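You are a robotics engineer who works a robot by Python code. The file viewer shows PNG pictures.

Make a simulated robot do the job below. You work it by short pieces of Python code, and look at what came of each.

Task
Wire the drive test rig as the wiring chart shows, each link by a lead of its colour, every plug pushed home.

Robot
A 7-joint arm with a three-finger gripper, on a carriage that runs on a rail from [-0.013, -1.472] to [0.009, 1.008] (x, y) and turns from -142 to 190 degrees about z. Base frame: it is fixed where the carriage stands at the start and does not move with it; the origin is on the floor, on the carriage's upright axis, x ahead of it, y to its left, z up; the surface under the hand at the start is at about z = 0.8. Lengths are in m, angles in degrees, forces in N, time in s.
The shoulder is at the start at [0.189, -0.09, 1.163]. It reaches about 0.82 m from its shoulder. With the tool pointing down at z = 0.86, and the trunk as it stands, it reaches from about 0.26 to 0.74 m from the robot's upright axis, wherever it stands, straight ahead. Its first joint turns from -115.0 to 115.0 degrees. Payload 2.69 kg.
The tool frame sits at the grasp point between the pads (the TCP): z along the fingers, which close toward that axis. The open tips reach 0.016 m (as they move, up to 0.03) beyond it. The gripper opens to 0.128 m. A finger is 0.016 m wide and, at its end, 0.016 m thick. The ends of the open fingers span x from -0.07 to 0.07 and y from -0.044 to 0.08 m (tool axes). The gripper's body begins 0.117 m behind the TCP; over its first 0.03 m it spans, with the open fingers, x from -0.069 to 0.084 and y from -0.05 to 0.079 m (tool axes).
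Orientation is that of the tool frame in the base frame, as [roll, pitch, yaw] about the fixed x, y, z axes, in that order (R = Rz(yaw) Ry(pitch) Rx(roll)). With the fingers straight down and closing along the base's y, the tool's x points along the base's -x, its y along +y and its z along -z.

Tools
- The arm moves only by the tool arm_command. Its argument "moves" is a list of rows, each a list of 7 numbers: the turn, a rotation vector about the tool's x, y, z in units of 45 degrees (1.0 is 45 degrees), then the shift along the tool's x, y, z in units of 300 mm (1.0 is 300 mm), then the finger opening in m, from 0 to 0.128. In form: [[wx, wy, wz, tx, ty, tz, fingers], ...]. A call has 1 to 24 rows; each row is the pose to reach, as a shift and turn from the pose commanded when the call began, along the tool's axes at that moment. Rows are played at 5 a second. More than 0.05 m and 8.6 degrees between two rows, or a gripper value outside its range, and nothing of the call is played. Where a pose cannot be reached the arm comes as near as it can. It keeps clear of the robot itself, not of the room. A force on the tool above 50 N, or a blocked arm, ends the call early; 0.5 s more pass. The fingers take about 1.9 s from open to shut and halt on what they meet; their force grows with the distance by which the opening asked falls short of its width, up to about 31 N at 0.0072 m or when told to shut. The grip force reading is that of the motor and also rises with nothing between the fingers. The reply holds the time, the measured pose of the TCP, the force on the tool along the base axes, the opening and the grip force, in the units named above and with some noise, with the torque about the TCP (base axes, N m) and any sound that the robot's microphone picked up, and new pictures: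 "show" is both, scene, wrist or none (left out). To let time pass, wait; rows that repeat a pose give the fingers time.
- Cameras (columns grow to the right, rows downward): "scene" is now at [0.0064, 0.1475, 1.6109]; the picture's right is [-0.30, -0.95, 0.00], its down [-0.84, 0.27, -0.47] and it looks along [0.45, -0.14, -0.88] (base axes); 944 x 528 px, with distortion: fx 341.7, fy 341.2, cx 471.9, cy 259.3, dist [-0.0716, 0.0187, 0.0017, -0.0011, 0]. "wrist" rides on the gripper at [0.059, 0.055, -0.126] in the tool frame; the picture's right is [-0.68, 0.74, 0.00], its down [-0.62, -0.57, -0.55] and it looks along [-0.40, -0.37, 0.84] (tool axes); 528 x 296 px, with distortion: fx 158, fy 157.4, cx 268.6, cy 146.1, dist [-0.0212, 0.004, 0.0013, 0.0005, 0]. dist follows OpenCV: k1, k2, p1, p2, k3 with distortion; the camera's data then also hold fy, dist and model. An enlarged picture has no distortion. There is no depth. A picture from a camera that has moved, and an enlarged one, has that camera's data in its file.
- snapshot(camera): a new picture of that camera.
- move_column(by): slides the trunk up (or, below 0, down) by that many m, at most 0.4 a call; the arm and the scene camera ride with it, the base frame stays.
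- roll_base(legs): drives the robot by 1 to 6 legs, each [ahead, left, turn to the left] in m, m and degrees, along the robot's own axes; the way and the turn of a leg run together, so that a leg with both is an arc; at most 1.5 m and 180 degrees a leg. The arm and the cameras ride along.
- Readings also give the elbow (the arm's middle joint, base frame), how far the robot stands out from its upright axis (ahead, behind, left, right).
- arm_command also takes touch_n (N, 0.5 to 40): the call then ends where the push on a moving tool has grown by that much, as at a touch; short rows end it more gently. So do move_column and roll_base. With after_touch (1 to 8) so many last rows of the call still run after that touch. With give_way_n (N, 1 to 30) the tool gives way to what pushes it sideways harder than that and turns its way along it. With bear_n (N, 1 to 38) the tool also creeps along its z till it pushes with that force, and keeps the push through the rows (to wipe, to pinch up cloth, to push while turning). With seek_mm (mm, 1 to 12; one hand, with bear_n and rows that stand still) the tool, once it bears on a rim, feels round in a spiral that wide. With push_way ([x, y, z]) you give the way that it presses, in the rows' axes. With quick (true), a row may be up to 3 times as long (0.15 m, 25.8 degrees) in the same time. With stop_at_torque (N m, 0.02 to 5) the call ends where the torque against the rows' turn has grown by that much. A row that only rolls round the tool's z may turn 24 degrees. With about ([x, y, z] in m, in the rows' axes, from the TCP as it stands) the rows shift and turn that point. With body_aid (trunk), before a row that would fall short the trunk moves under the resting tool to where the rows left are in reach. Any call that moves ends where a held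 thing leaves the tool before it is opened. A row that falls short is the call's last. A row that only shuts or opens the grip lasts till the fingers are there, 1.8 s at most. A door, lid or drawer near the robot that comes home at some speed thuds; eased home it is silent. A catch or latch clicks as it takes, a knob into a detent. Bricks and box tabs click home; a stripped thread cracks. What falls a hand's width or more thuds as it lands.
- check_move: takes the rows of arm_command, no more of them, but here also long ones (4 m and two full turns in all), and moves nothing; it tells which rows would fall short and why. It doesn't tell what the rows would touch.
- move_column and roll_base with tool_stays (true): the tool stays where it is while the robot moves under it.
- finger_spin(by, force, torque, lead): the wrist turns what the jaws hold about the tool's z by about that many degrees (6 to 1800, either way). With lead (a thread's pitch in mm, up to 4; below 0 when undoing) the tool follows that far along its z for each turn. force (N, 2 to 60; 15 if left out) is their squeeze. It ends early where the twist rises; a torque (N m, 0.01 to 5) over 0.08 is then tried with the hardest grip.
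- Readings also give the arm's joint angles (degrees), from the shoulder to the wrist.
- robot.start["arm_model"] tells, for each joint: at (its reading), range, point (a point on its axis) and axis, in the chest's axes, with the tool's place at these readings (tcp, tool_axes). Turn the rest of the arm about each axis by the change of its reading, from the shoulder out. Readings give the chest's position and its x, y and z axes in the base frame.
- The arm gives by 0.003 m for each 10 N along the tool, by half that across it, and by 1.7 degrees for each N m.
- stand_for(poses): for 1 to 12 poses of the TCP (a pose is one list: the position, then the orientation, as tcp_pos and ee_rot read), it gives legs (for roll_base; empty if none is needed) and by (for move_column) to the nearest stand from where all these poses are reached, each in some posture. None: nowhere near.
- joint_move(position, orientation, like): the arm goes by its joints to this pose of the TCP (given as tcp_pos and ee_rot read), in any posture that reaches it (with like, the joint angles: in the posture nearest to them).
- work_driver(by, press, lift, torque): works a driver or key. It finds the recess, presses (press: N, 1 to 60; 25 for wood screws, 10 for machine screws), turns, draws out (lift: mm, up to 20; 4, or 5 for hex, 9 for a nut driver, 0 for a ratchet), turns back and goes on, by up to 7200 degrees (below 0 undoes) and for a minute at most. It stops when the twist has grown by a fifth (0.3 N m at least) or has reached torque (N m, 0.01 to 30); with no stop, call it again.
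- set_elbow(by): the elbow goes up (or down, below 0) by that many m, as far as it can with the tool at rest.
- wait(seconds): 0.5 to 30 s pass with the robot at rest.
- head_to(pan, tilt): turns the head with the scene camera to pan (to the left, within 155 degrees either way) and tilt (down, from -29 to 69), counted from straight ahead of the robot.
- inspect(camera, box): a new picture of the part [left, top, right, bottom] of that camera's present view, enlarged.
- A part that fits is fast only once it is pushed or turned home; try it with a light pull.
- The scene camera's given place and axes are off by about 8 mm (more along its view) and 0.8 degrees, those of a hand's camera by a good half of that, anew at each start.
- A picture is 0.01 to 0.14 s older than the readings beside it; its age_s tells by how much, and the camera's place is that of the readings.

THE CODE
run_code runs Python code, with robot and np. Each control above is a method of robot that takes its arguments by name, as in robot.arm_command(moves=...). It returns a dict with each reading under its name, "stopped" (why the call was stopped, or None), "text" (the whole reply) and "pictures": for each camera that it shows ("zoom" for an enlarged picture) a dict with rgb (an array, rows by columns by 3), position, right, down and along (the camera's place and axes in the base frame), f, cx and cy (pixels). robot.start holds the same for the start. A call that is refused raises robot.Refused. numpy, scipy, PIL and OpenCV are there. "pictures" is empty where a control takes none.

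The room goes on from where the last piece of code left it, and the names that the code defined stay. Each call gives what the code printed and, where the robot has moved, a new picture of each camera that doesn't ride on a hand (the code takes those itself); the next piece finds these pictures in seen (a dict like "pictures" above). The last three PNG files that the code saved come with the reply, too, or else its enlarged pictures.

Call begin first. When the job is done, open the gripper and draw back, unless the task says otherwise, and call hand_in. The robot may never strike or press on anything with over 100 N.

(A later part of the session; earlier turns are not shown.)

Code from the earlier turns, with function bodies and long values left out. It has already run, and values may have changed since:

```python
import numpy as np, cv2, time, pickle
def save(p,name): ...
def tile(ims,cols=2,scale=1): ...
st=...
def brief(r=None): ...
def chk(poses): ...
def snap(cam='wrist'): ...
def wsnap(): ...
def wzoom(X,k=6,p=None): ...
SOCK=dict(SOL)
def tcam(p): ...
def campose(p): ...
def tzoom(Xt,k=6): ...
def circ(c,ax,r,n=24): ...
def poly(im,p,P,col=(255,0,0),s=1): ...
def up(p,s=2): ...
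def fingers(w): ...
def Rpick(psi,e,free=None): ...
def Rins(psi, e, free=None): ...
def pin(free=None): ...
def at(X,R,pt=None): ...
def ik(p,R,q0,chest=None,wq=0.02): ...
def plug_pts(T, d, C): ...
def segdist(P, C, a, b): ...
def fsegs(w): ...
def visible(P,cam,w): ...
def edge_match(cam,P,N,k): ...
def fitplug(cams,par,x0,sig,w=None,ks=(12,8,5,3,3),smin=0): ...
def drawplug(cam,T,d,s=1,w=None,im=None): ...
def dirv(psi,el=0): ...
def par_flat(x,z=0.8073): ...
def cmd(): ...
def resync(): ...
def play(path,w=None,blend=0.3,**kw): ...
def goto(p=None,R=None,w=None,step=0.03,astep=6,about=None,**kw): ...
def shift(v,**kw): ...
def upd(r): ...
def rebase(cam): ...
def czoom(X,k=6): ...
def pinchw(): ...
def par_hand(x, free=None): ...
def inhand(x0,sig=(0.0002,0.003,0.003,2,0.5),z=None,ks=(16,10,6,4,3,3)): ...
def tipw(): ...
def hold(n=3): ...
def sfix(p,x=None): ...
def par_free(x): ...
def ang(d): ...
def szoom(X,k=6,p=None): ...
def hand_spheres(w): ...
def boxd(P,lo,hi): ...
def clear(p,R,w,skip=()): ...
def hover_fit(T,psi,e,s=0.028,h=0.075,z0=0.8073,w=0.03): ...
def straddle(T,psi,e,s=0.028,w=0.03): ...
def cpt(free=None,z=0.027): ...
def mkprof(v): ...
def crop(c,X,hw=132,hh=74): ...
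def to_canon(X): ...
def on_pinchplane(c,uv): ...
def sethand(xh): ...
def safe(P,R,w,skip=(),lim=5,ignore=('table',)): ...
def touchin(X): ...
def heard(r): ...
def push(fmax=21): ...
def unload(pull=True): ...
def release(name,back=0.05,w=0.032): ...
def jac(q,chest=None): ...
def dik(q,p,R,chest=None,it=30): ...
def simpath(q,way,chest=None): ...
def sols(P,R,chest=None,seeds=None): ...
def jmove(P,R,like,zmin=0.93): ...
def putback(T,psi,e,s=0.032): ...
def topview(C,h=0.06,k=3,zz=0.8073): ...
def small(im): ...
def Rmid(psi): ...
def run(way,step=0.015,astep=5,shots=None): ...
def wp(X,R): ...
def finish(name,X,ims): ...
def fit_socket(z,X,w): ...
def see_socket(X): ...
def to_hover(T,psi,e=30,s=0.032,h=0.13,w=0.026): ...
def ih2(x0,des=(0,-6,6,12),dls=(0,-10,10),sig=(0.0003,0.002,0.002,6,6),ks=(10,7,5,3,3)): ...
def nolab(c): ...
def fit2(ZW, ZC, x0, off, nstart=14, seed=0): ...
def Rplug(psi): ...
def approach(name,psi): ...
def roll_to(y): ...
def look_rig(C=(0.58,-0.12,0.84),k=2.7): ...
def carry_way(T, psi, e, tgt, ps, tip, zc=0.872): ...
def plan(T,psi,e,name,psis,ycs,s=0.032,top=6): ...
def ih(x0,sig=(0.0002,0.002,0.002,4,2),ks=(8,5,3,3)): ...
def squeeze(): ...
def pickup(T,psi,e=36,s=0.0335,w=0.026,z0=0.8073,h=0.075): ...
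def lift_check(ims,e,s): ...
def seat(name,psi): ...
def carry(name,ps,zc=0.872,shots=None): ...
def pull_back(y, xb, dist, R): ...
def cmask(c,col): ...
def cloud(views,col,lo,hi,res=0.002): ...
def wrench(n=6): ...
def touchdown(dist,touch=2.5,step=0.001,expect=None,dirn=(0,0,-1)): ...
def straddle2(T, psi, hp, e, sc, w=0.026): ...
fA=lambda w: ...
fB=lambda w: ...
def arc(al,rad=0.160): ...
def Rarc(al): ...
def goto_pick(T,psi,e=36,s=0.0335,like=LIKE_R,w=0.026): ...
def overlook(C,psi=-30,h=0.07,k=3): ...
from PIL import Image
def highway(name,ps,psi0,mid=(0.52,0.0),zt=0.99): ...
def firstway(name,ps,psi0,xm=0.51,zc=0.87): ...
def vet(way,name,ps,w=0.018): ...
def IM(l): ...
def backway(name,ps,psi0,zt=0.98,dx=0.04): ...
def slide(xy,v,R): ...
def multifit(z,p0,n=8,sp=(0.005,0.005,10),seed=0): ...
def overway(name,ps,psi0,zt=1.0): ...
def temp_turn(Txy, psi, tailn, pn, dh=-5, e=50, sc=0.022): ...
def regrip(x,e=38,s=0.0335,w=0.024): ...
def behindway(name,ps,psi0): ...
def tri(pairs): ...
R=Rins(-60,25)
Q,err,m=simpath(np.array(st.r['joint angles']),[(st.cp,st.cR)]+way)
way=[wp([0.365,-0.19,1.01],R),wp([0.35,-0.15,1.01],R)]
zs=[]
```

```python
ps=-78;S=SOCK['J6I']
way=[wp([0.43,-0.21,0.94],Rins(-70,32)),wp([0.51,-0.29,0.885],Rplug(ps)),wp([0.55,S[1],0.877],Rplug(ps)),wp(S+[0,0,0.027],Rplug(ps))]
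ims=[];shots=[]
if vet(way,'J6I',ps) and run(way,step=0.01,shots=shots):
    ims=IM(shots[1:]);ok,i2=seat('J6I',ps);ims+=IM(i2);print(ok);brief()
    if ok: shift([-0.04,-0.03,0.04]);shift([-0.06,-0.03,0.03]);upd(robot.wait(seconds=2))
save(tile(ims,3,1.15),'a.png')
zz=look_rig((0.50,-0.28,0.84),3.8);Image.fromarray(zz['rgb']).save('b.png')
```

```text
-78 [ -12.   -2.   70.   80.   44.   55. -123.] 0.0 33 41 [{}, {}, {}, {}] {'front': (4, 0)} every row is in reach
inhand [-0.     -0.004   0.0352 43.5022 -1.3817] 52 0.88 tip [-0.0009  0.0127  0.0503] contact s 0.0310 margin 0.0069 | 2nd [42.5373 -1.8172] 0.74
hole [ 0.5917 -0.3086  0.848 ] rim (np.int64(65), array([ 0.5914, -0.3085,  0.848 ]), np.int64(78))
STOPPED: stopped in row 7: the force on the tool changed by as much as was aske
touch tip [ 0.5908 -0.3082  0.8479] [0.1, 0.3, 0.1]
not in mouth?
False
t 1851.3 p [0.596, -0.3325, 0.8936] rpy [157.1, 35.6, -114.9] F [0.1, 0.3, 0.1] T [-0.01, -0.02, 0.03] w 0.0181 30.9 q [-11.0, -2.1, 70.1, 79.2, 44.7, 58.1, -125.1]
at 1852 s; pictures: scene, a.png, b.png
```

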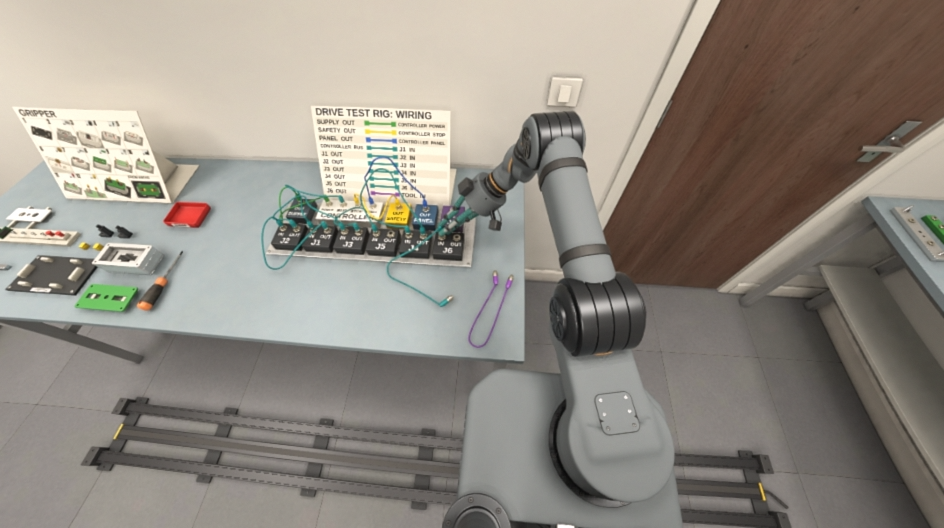

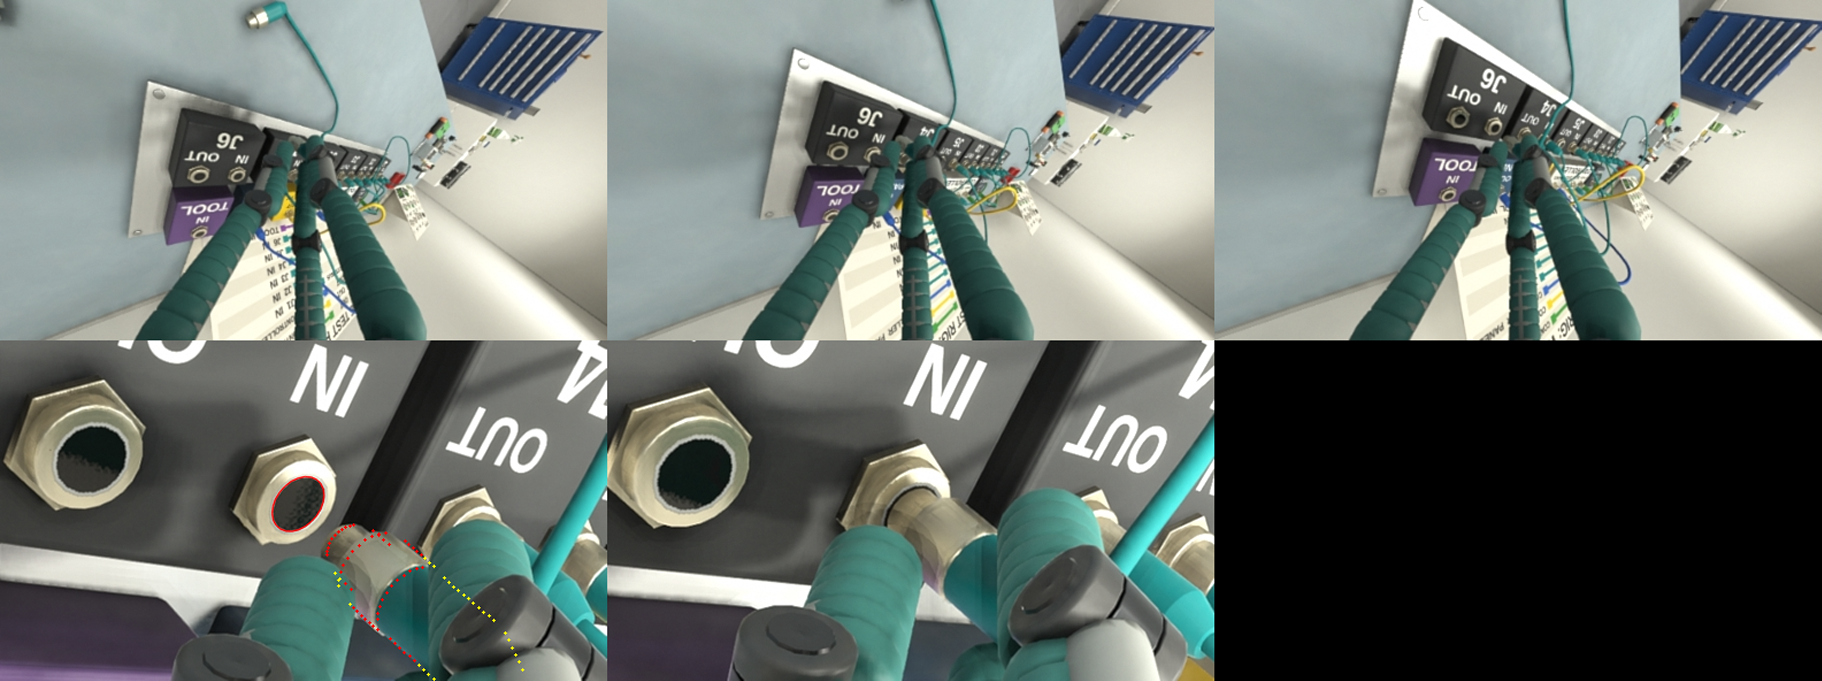

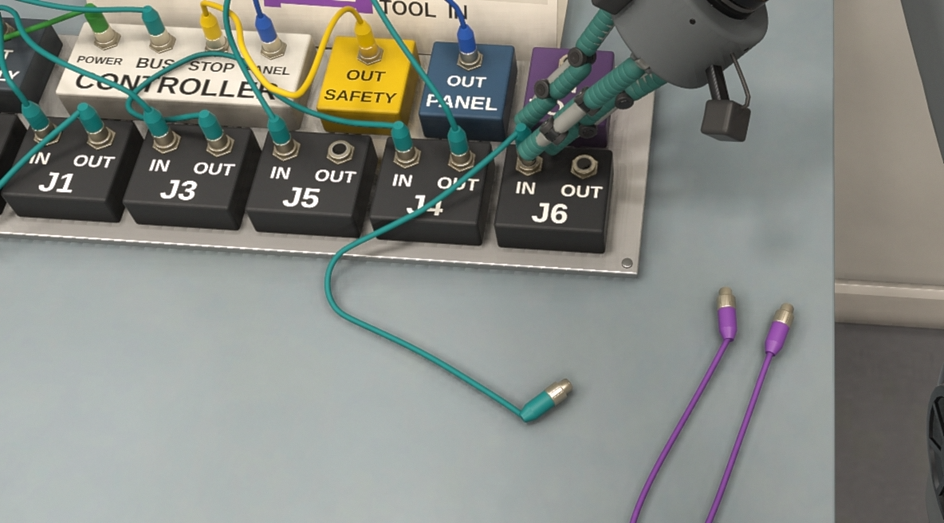

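```python
shift([0,0,0.022],step=0.004,blend=0);hold(3)
xq,im=ih([0,-0.004,0.0352,43.5,-1.4]);ims=[small(im)]
sethand(xq)
ok,i2=seat('J6I',ps);ims+=IM(i2);print(ok);brief()
if ok: shift([-0.04,-0.03,0.04]);shift([-0.06,-0.03,0.03]);upd(robot.wait(seconds=2))
save(tile(ims,2,1.3),'a.png')
zz=look_rig((0.50,-0.28,0.84),3.8);Image.fromarray(zz['rgb']).save('b.png')
```

```text
inhand [-0.     -0.0042  0.035  45.3894 -3.1675] 51 0.98 tip [-0.0019  0.0133  0.0496] contact s 0.0308 margin 0.0061 | 2nd [45.041  -3.0507] 0.96
inhand [-0.     -0.0042  0.035  45.383  -3.2498] 52 0.96 tip [-0.002   0.0133  0.0495] contact s 0.0308 margin 0.0061 | 2nd [44.8918 -3.1925] 0.94
hole [ 0.5905 -0.309   0.848 ] rim (np.int64(63), array([ 0.5903, -0.3089,  0.848 ]), np.int64(79))
STOPPED: stopped in row 9: the force on the tool changed by as much as was aske
touch tip [ 0.5914 -0.3102  0.8466] [-0.5, 0.6, -0.4]
SOUND heard: snap
push True -1.3/2.5 -2.3/6.0 -2.5/6.2 -3.6/7.2 -3.8/7.4 -4.2/9.2 -4.5/10.9 -6.3/9.0 -7.6/9.2 -7.9/9.7 -8.0/12.0 [-0.63 -0.53 12.04]
unload -8.0/10.7 -8.0/5.1 -7.9/2.1 -8.0/0.3 -8.0/-2.6
True
t 1872.9 p [0.6002, -0.3708, 0.9209] rpy [156.5, 39.9, -115.6] F [-0.4, 0.4, 0.5] T [-0.03, 0.01, 0.01] w 0.0314 0.1 q [-6.5, -1.2, 66.3, 84.8, 46.0, 62.1, -134.2]
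at 1878 s; pictures: scene, a.png, b.png
```

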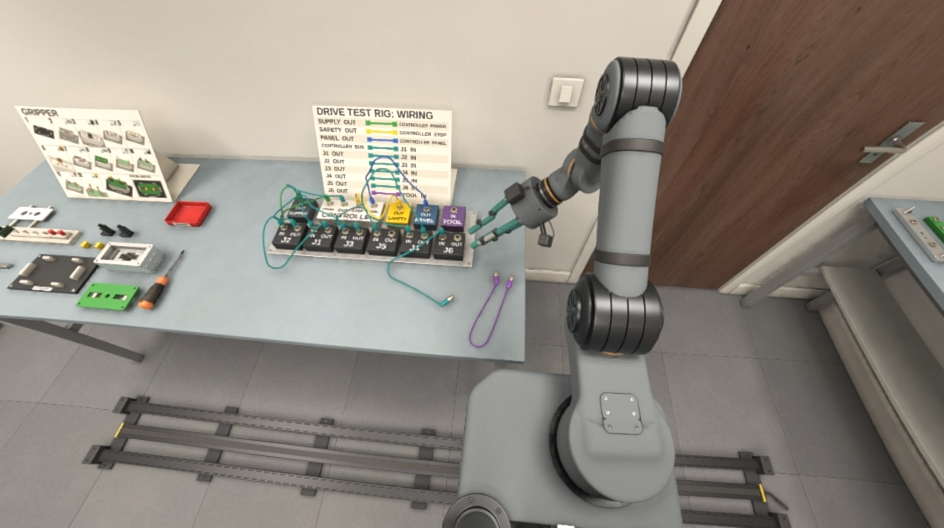

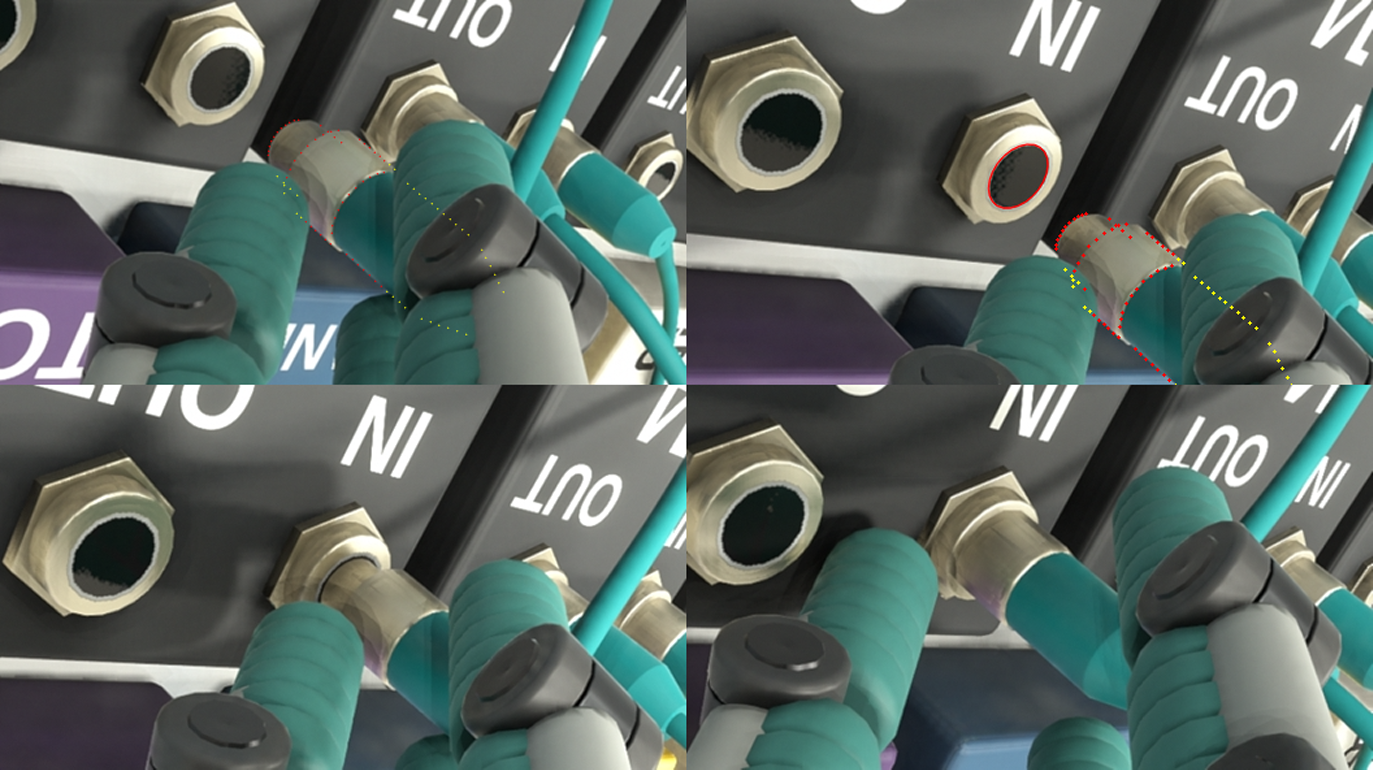

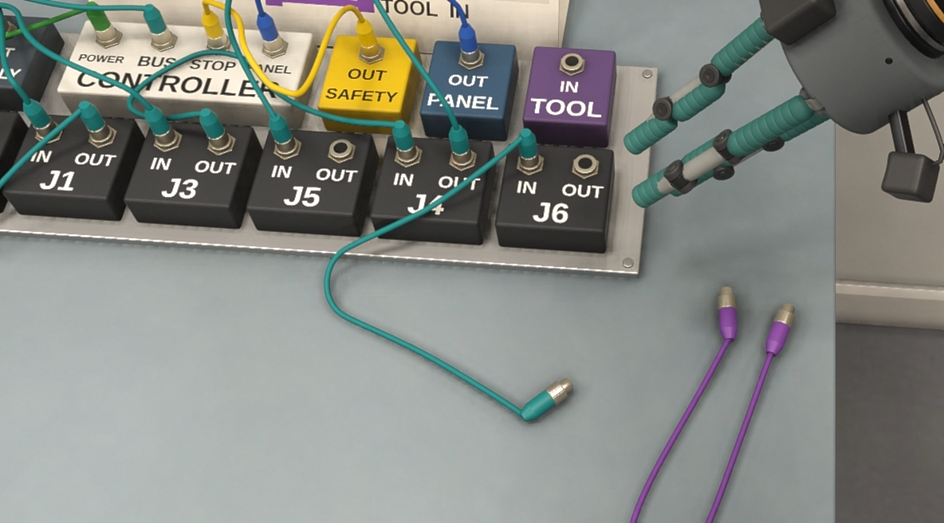

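```python
goto(np.array([0.44,-0.36,1.02]),Rins(-45,0),w=0.026,astep=7)
z,im=overlook((0.41,-0.35),psi=-45,h=0.06,k=3.5);brief()
x=multifit(z,[0.425,-0.362,-48],n=14,sp=(0.006,0.006,6))
im[:,:528]=drawplug(z,*par_flat(x),w=0.026)
Image.fromarray(im).resize((im.shape[1]*2,im.shape[0]*2),Image.LANCZOS).save('a.png')
st.tip,st.dir=par_hand([0,-0.0036,0.034,38,0]);st.e=38
for ps in (-160,-170,-180,-190): print(ps,clear(*wp(SOCK['J5O']-[0,0,0.012],Rplug(ps)),0.03))
res=plan(x[:2],x[2],38,'J5O',[-170,-180],[-0.72,-0.67,-0.62],s=0.0335,top=6)
```

```text
t 1882.5 p [0.4244, -0.3259, 0.9596] rpy [-180.0, 0.3, -74.9] F [-0.05, -0.25, -0.04] T [0.01, -0.01, -0.04] w 0.0252 0.1 q [-36.0, -6.8, 34.1, 121.7, -6.6, 27.9, -71.5]
multifit (array([  0.4194,  -0.3573, -46.4084]), 91, 0.989010989010989)
-160 {'front': (4, 0), 'J5I': (13, 0), 'J4I': (7, 0)}
-170 {'front': (4, 0), 'J5I': (10, 0), 'J4I': (11, 0)}
-180 {'front': (4, 0), 'J5I': (8, 0), 'J4I': (16, 0)}
-190 {'front': (4, 0), 'J5I': (4, 0), 'J4I': (20, 0)}
(27, -0.67, -170, array([-28., -59.,  76.,  72., -64.,  90., -21.]), array([ -5., -66.,  89.,  31., -60.,  56., 101.]))
(26, -0.67, -180, array([-28., -59.,  76.,  72., -64.,  90., -21.]), array([-17., -53.,  90.,  28., -62.,  64., 105.]))
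(24, -0.72, -170, array([-39., -46.,  81.,  59., -68.,  97., -30.]), array([-24., -45.,  91.,  26., -58.,  57.,  97.]))
(19, -0.62, -180, array([-18., -69.,  73.,  83., -62.,  83., -13.]), array([  2., -72.,  89.,  31., -62.,  63., 107.]))
(18, -0.72, -180, array([-39., -46.,  81.,  59., -68.,  97., -30.]), array([-42., -24.,  94.,  20., -60.,  65.,  98.]))
(14, -0.62, -170, array([-18., -69.,  73.,  83., -62.,  83., -13.]), array([ 13., -82.,  88.,  33., -60.,  55., 102.]))
at 1882 s; pictures: scene, a.png
```

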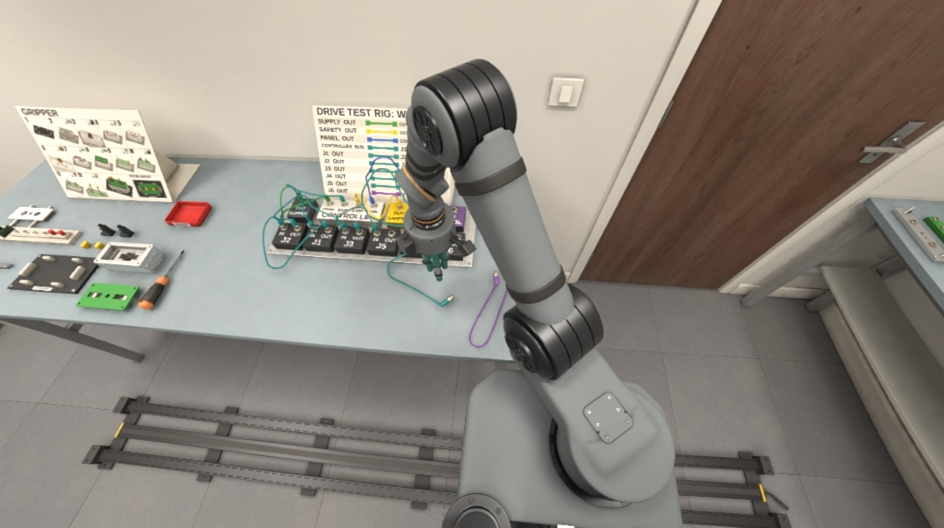

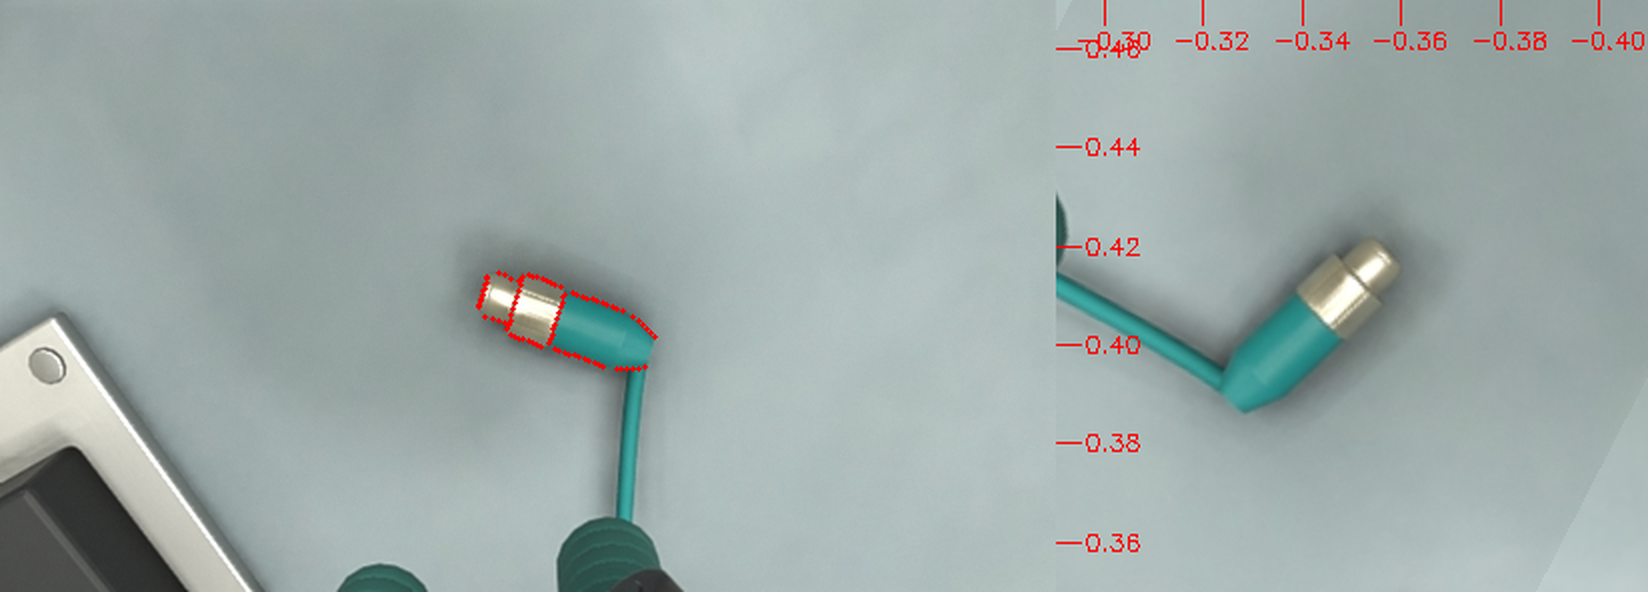

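```python
shift([0,0,0.05]);roll_to(-0.67)
assert to_hover(x[:2],x[2],e=38,s=0.0335,h=0.16)
xh,ims=pickup(x[:2],x[2],e=39,s=0.033)
brief();shots=[];ps=-178
if xh is not None and st.margin>0.004:
    T=tipw()
    way=[wp([T[0],T[1],0.89],Rpick(-46,65)),wp([0.43,-0.30,0.98],Rins(-90,15)),wp([0.44,-0.18,1.04],Rins(-145,30)),wp([0.45,-0.06,1.0],Rplug(ps))]
    Q,err,m=simpath(np.array(st.r['joint angles']),[(st.cp,st.cR)]+way);print(np.round(Q[-1]),err,m.min(),np.abs(Q[:,5]).min(),[safe(P,R,0.018) for P,R in way])
    ok=run(way,shots=shots);brief()
save(tile(IM(ims+shots),3,1.1),'a.png')
```

```text
[-0.0043, -0.6704, -1.8]
t 1886.6 p [0.3874, -0.3249, 0.9868] rpy [-147.4, -42.9, -89.9] F [0.5, 0.2, 0.4] T [0.03, 0.0, -0.01] w 0.0252 0.0 q [-64.0, -11.2, 55.0, 99.9, -70.2, 79.2, -15.8]
fit [  0.4186  -0.3572 -46.1077] 89 0.9213483146067416
STOPPED: stopped in row 19: the force on the tool changed by as much as was ask
pinch rel [ 0.0009 -0.0007  0.0053] [0.4, -0.8, 0.3]
STOPPED: stopped in row 5: the force on the tool changed by as much as was aske
w 0.018 30.9 touch z 0.8115 [0.55, 0.58, 5.58] [0.22, 0.17, 3.85]
inhand [-0.     -0.0038  0.035  40.1741 -0.082 ] 51 0.92 tip [-0.0001  0.0111  0.0511] contact s 0.0305 margin 0.0078 | 2nd [39.4976 -0.5579] 0.9
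t 1901.0 p [0.3886, -0.325, 0.8541] rpy [-148.5, -42.5, -88.6] F [0.29, -0.1, -0.13] T [-0.01, -0.01, 0.01] w 0.018 31.0 q [-62.8, -12.6, 78.1, 86.4, -70.5, 70.4, -5.2]
[-99.  32.  62.  52. -62.  64.  99.] 0.00019733111581186568 6.420264198825365 17.47293128817705 [{}, {}, {}, {}]
t 1912.9 p [0.4272, -0.0607, 1.0467] rpy [156.9, 33.9, 145.0] F [-0.19, 0.3, -0.53] T [0.0, 0.02, -0.01] w 0.018 30.9 q [-93.8, 25.9, 60.2, 56.6, -63.2, 62.4, 102.8]
at 1913 s; pictures: scene, a.png
```

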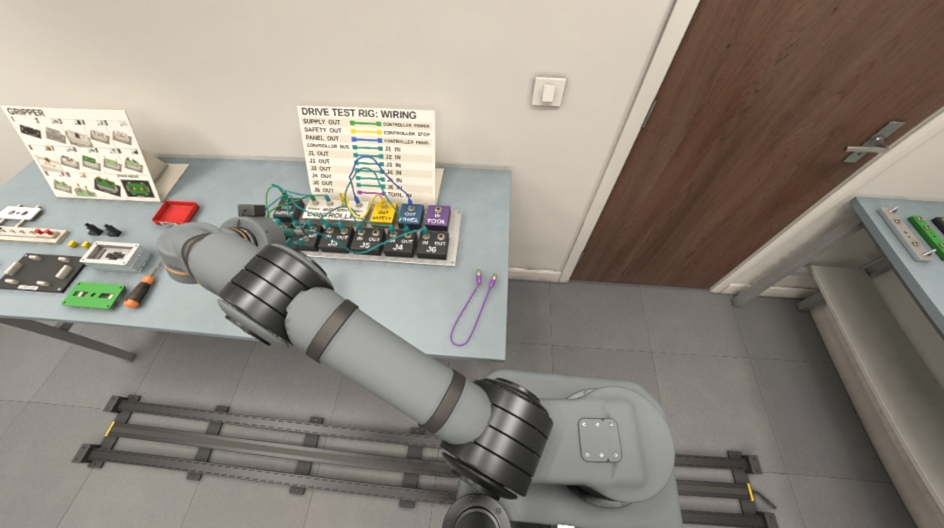

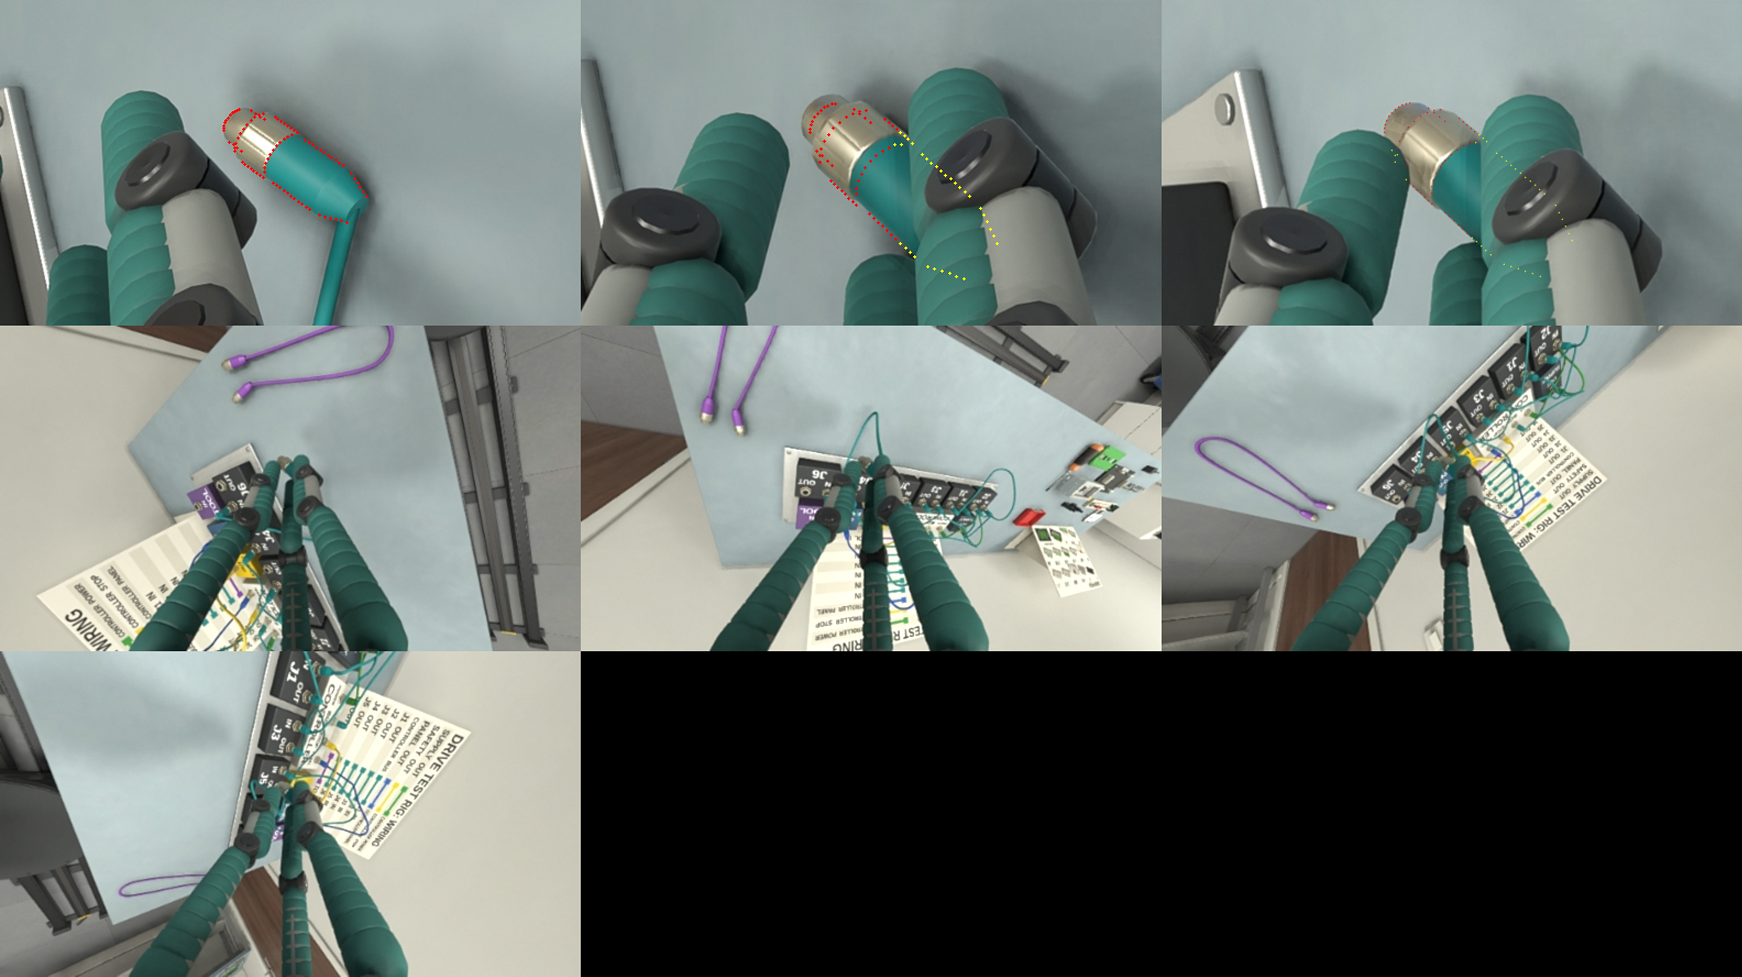

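```python
S=SOCK['J5O'];shots=[];zs=[]
w2=[wp([0.42,-0.08,0.90],Rplug(ps)),wp([0.44,-0.16,0.89],Rplug(ps)),wp([0.53,S[1],0.88],Rplug(ps))]
if vet(w2+[wp(S+[0,0,0.027],Rplug(ps))],'J5O',ps):
    for w_ in w2:
        if not run([w_],step=0.01,shots=shots): break
        zs.append(small(szoom((0.52,-0.2,0.85),4.5)['rgb']))
brief();save(tile(IM(shots)+zs,3,1.15),'a.png')
```

```text
-178 [-84.  34.  79.  59. -77.  35. 125.] 0.0002 0 35 [{}, {}, {}, {}] {'front': (3, 0), 'J5I': (8, 0), 'J4I': (15, 0)} every row is in reach
t 1921.8 p [0.5062, -0.1586, 0.9263] rpy [157.5, 33.8, 145.3] F [0.21, 0.0, 0.18] T [0.01, -0.01, -0.05] w 0.018 30.4 q [-88.5, 33.6, 65.7, 78.9, -86.0, 35.8, 138.9]
at 1922 s; pictures: scene, a.png
```

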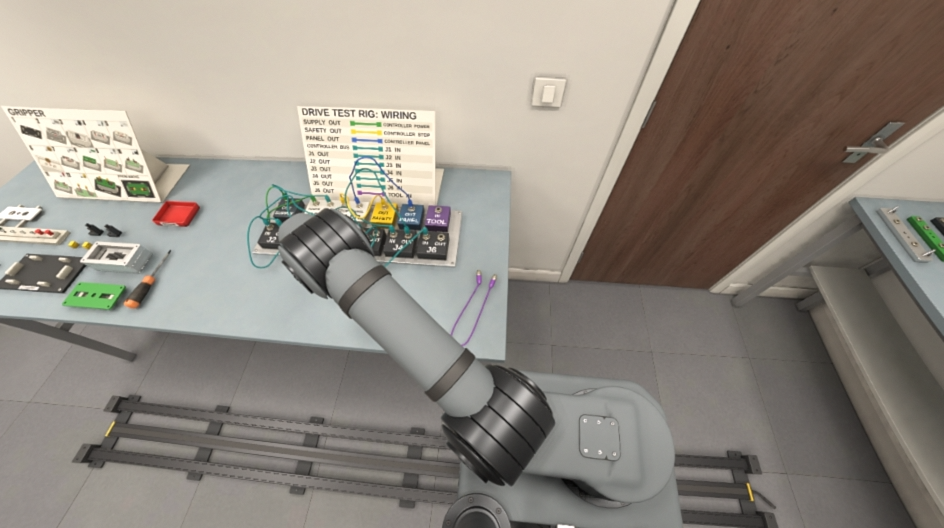

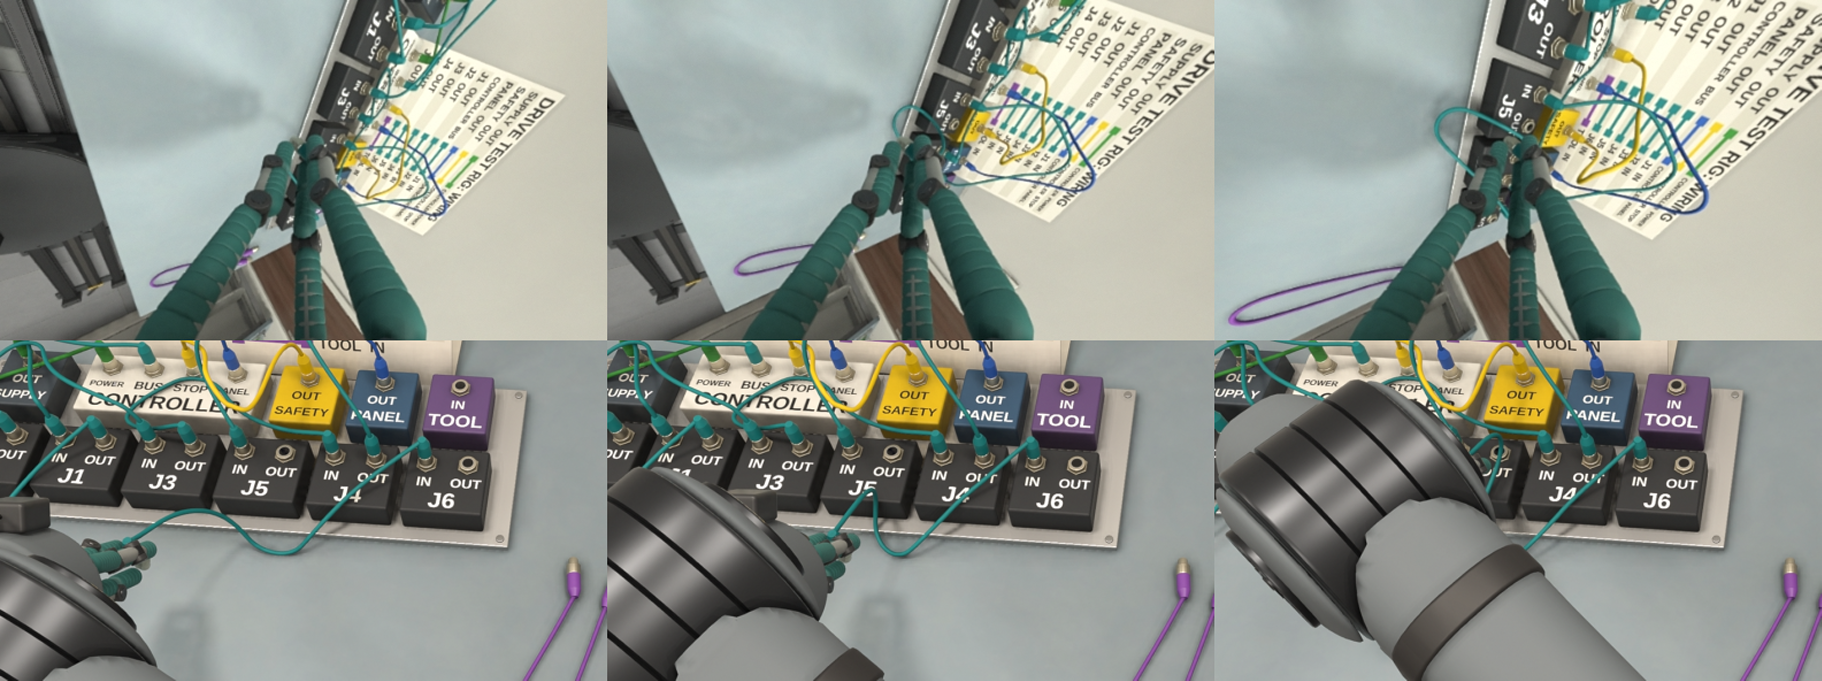

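```python
za=czoom([0.555,-0.16,0.86],2.5)
r=goto(*wp([0.55,-0.135,0.895],Rplug(-190)),about=st.tip,step=0.006,astep=3);hold(3)
zb=czoom([0.57,-0.16,0.86],2.5);zs=small(szoom((0.55,-0.19,0.86),6)['rgb'])
save(tile(IM([za,zb,zs]),2,1.6),'a.png');brief()
```

```text
t 1924.3 p [0.5265, -0.1322, 0.9401] rpy [157.2, 33.9, 133.1] F [0.09, 0.32, -0.11] T [-0.02, 0.01, 0.01] w 0.018 30.5 q [-76.6, 15.8, 74.2, 52.8, -67.3, 58.3, 117.1]
at 1924 s; pictures: scene, a.png
```

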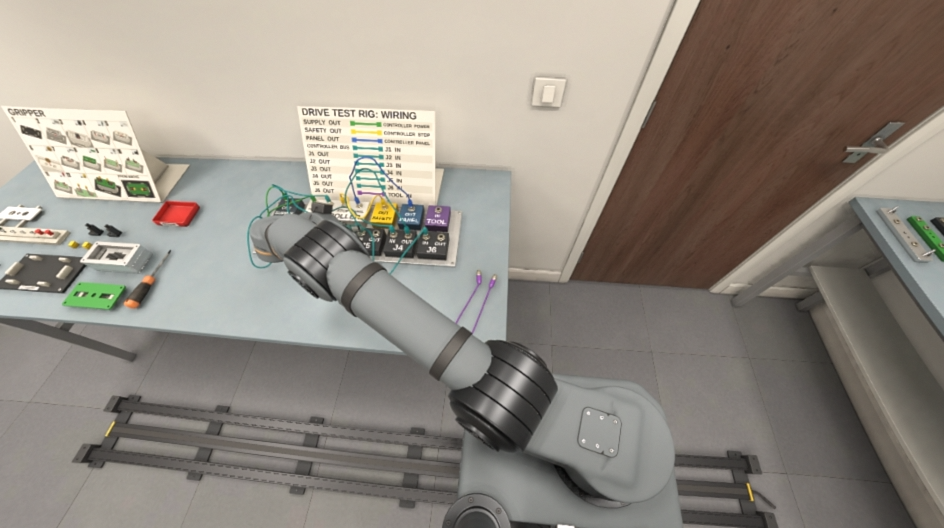

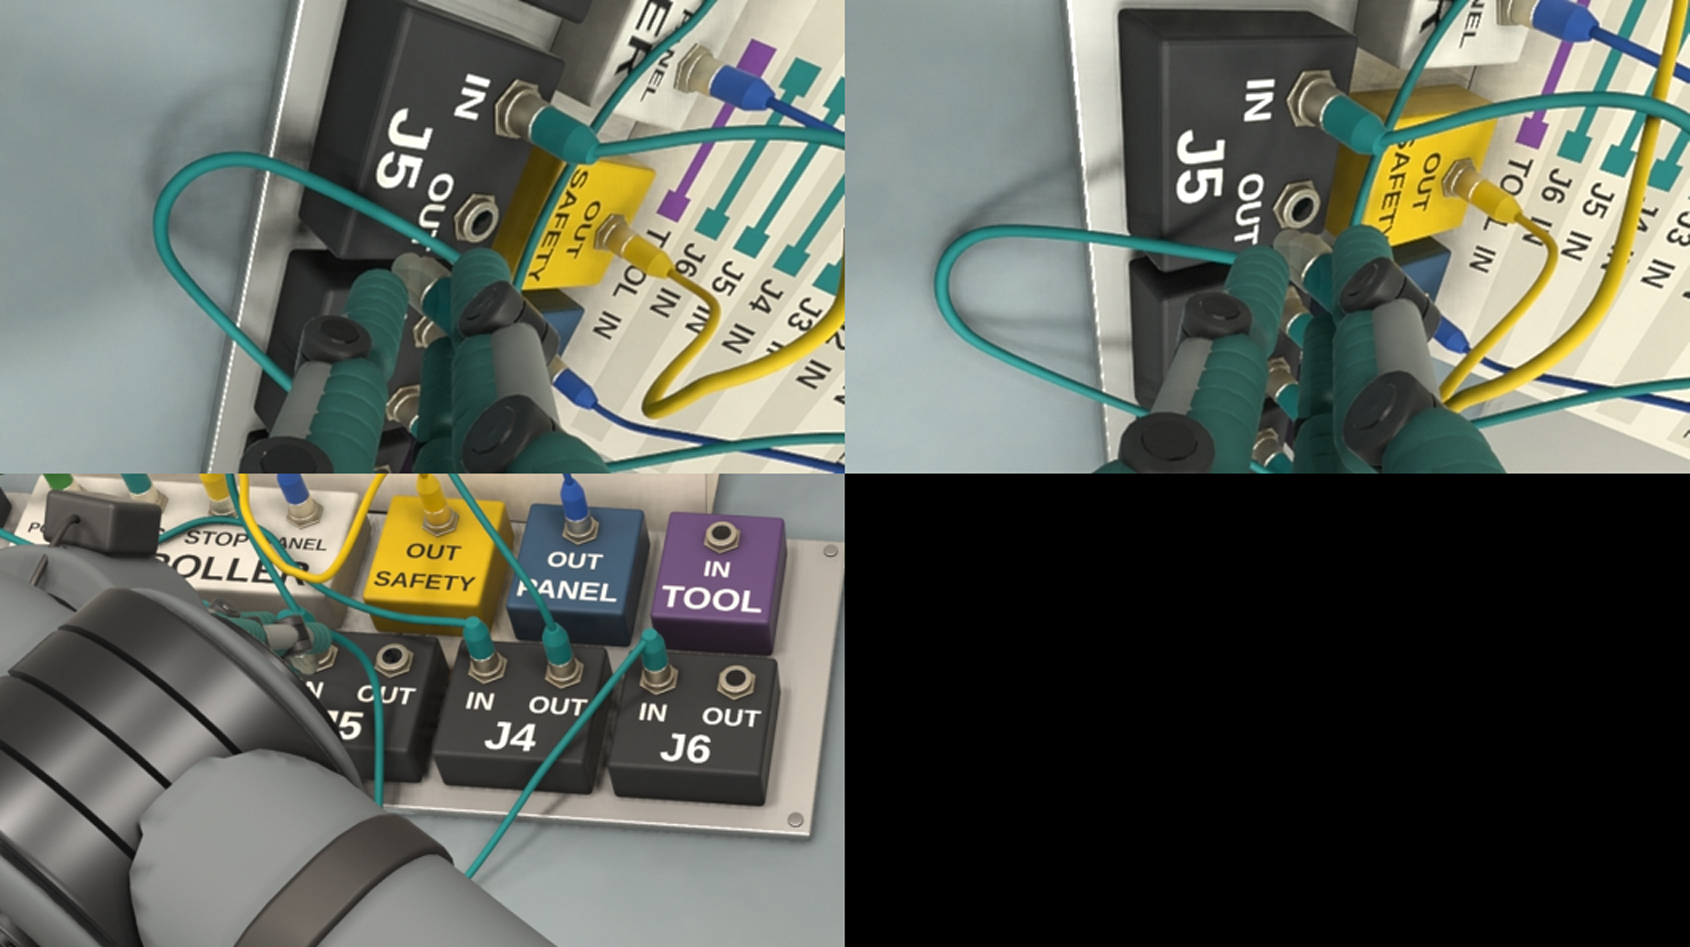

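```python
ps=-181;shots=[]
w2=[wp([0.57,-0.154,0.89],Rplug(ps)),wp(S+[0,0,0.027],Rplug(ps))]
if vet(w2,'J5O',ps): run(w2,step=0.006,astep=3)
hold(3);zb=czoom(S+[-0.01,0,0.01],3.5);zs=small(szoom((0.57,-0.17,0.86),6)['rgb'])
xq,im=ih(st.xh,sig=(0.0002,0.0015,0.0015,2,1.5))
save(tile(IM([zb,zs,small(im)]),2,1.6),'a.png');brief()
```

```text
-181 [-77.  23.  79.  60. -77.  39. 128.] 0.0001 32 39 [{}, {}] {'front': (3, 0), 'J5I': (7, 0), 'J4I': (17, 0)} every row is in reach
inhand [-0.0001 -0.0037  0.0347 41.2536 -0.1118] 50 0.9 tip [-0.0002  0.0115  0.0506] contact s 0.0304 margin 0.0072 | 2nd [41.0399 -0.3274] 0.9
t 1928.0 p [0.5675, -0.159, 0.9198] rpy [156.9, 34.2, 141.7] F [-0.36, -0.24, -0.24] T [0.01, 0.01, 0.01] w 0.018 31.0 q [-77.3, 24.3, 72.0, 64.5, -75.6, 40.0, 125.2]
at 1928 s; pictures: scene, a.png
```

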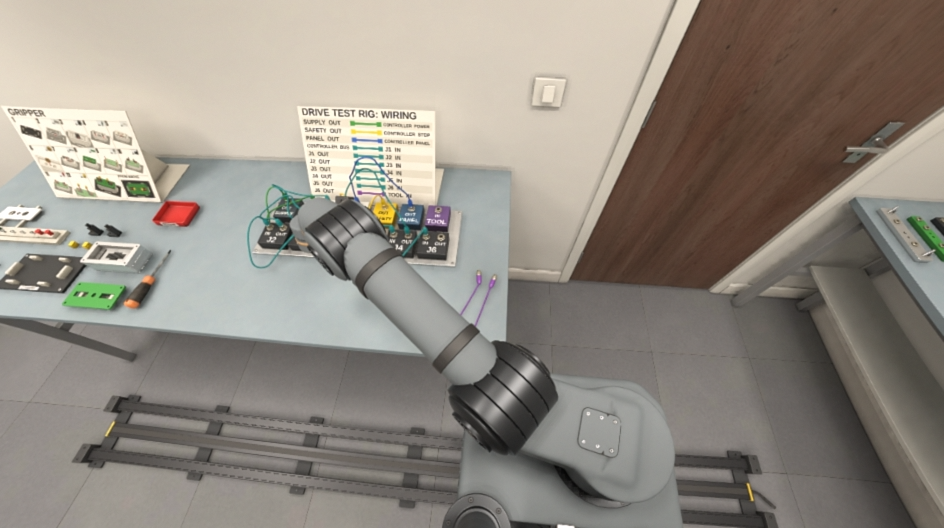

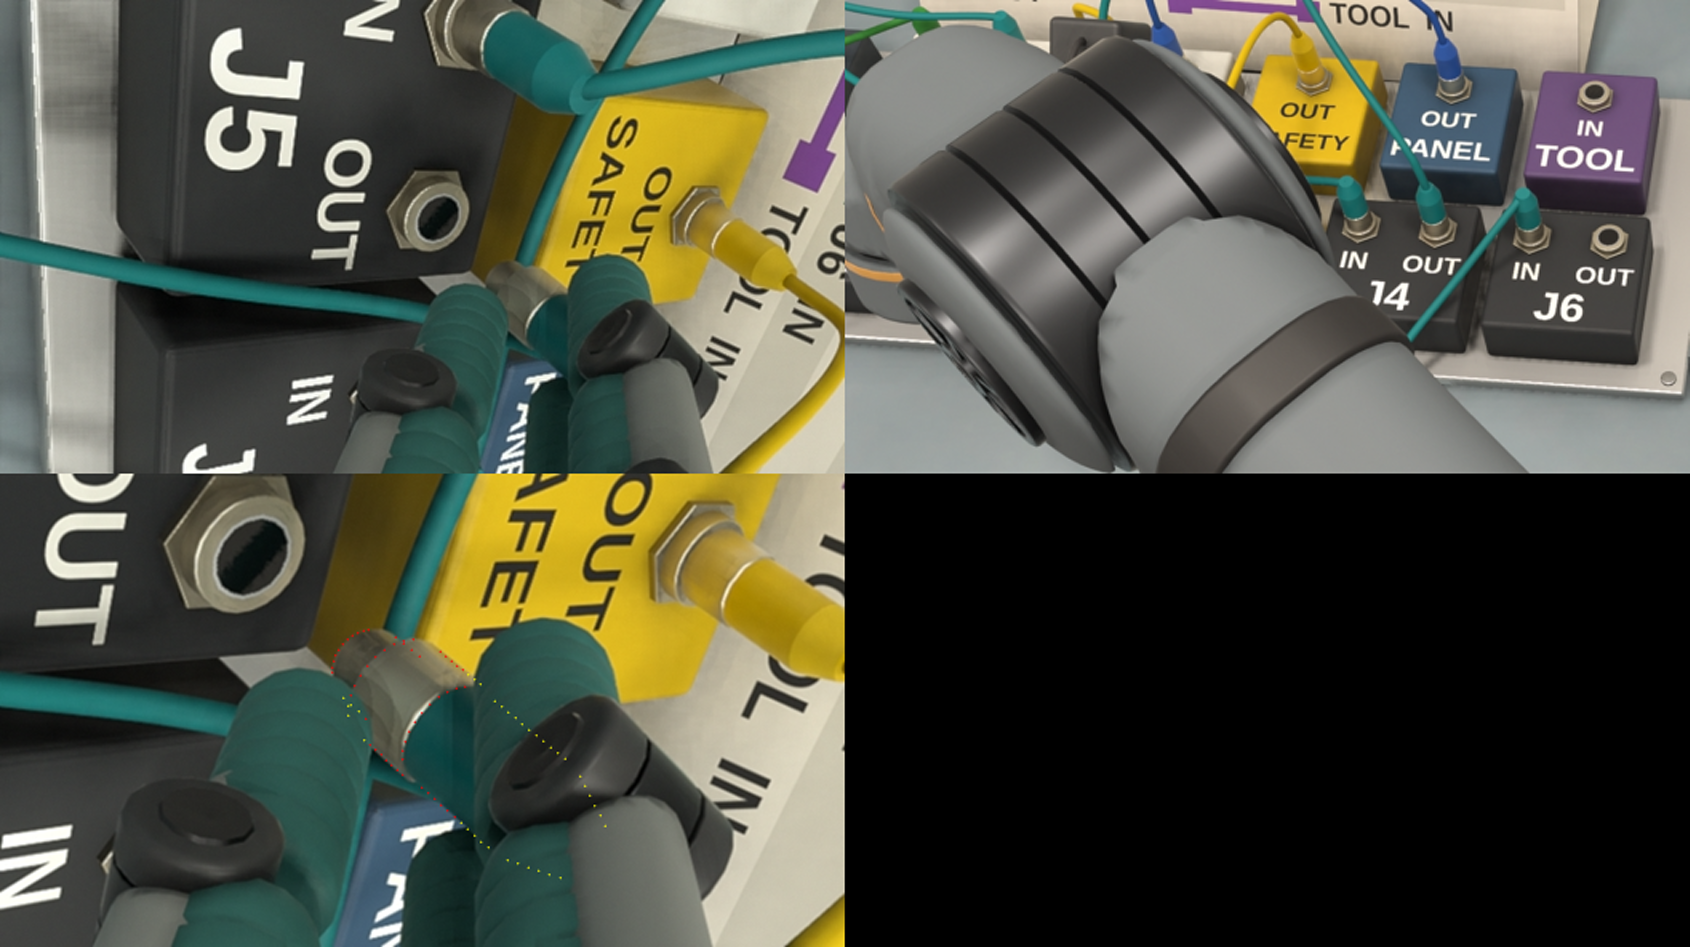

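```python
ok,ims=seat('J5O',ps);print(ok);brief()
ims.append(snap());save(tile(IM(ims),2,1.3),'a.png')
```

```text
inhand [-0.0001 -0.0038  0.0348 41.0544  0.0837] 51 0.94 tip [-0.0001  0.0114  0.0507] contact s 0.0305 margin 0.0074 | 2nd [41.2841 -0.0885] 0.92
hole [ 0.592  -0.1569  0.848 ] rim (np.int64(71), array([ 0.5918, -0.157 ,  0.848 ]), np.int64(80))
STOPPED: stopped in row 9: the force on the tool changed by as much as was aske
touch tip [ 0.5929 -0.1573  0.8453] [0.1, -0.3, 0.5]
SOUND heard: snap
push True -2.6/1.9 -2.8/4.0 -1.1/4.7 -1.4/7.0 -1.4/7.1 -4.0/8.2 -4.4/9.7 -4.7/11.7 -4.9/11.3 -9.0/9.2 -8.9/9.9 -9.0/12.0 [-0.46 -1.6  12.04]
unload -9.0/10.4 -9.0/6.5 -9.0/3.2 -8.9/1.7 -9.1/-0.0 -9.0/-1.8 -9.0/-4.2
True
t 1948.8 p [0.534, -0.1568, 0.9244] rpy [156.8, 34.4, 141.9] F [0.0, 0.1, -0.6] T [0.01, 0.02, 0.01] w 0.0316 0.0 q [-83.6, 29.0, 69.0, 71.3, -80.5, 39.6, 132.5]
at 1949 s; pictures: scene, a.png
```

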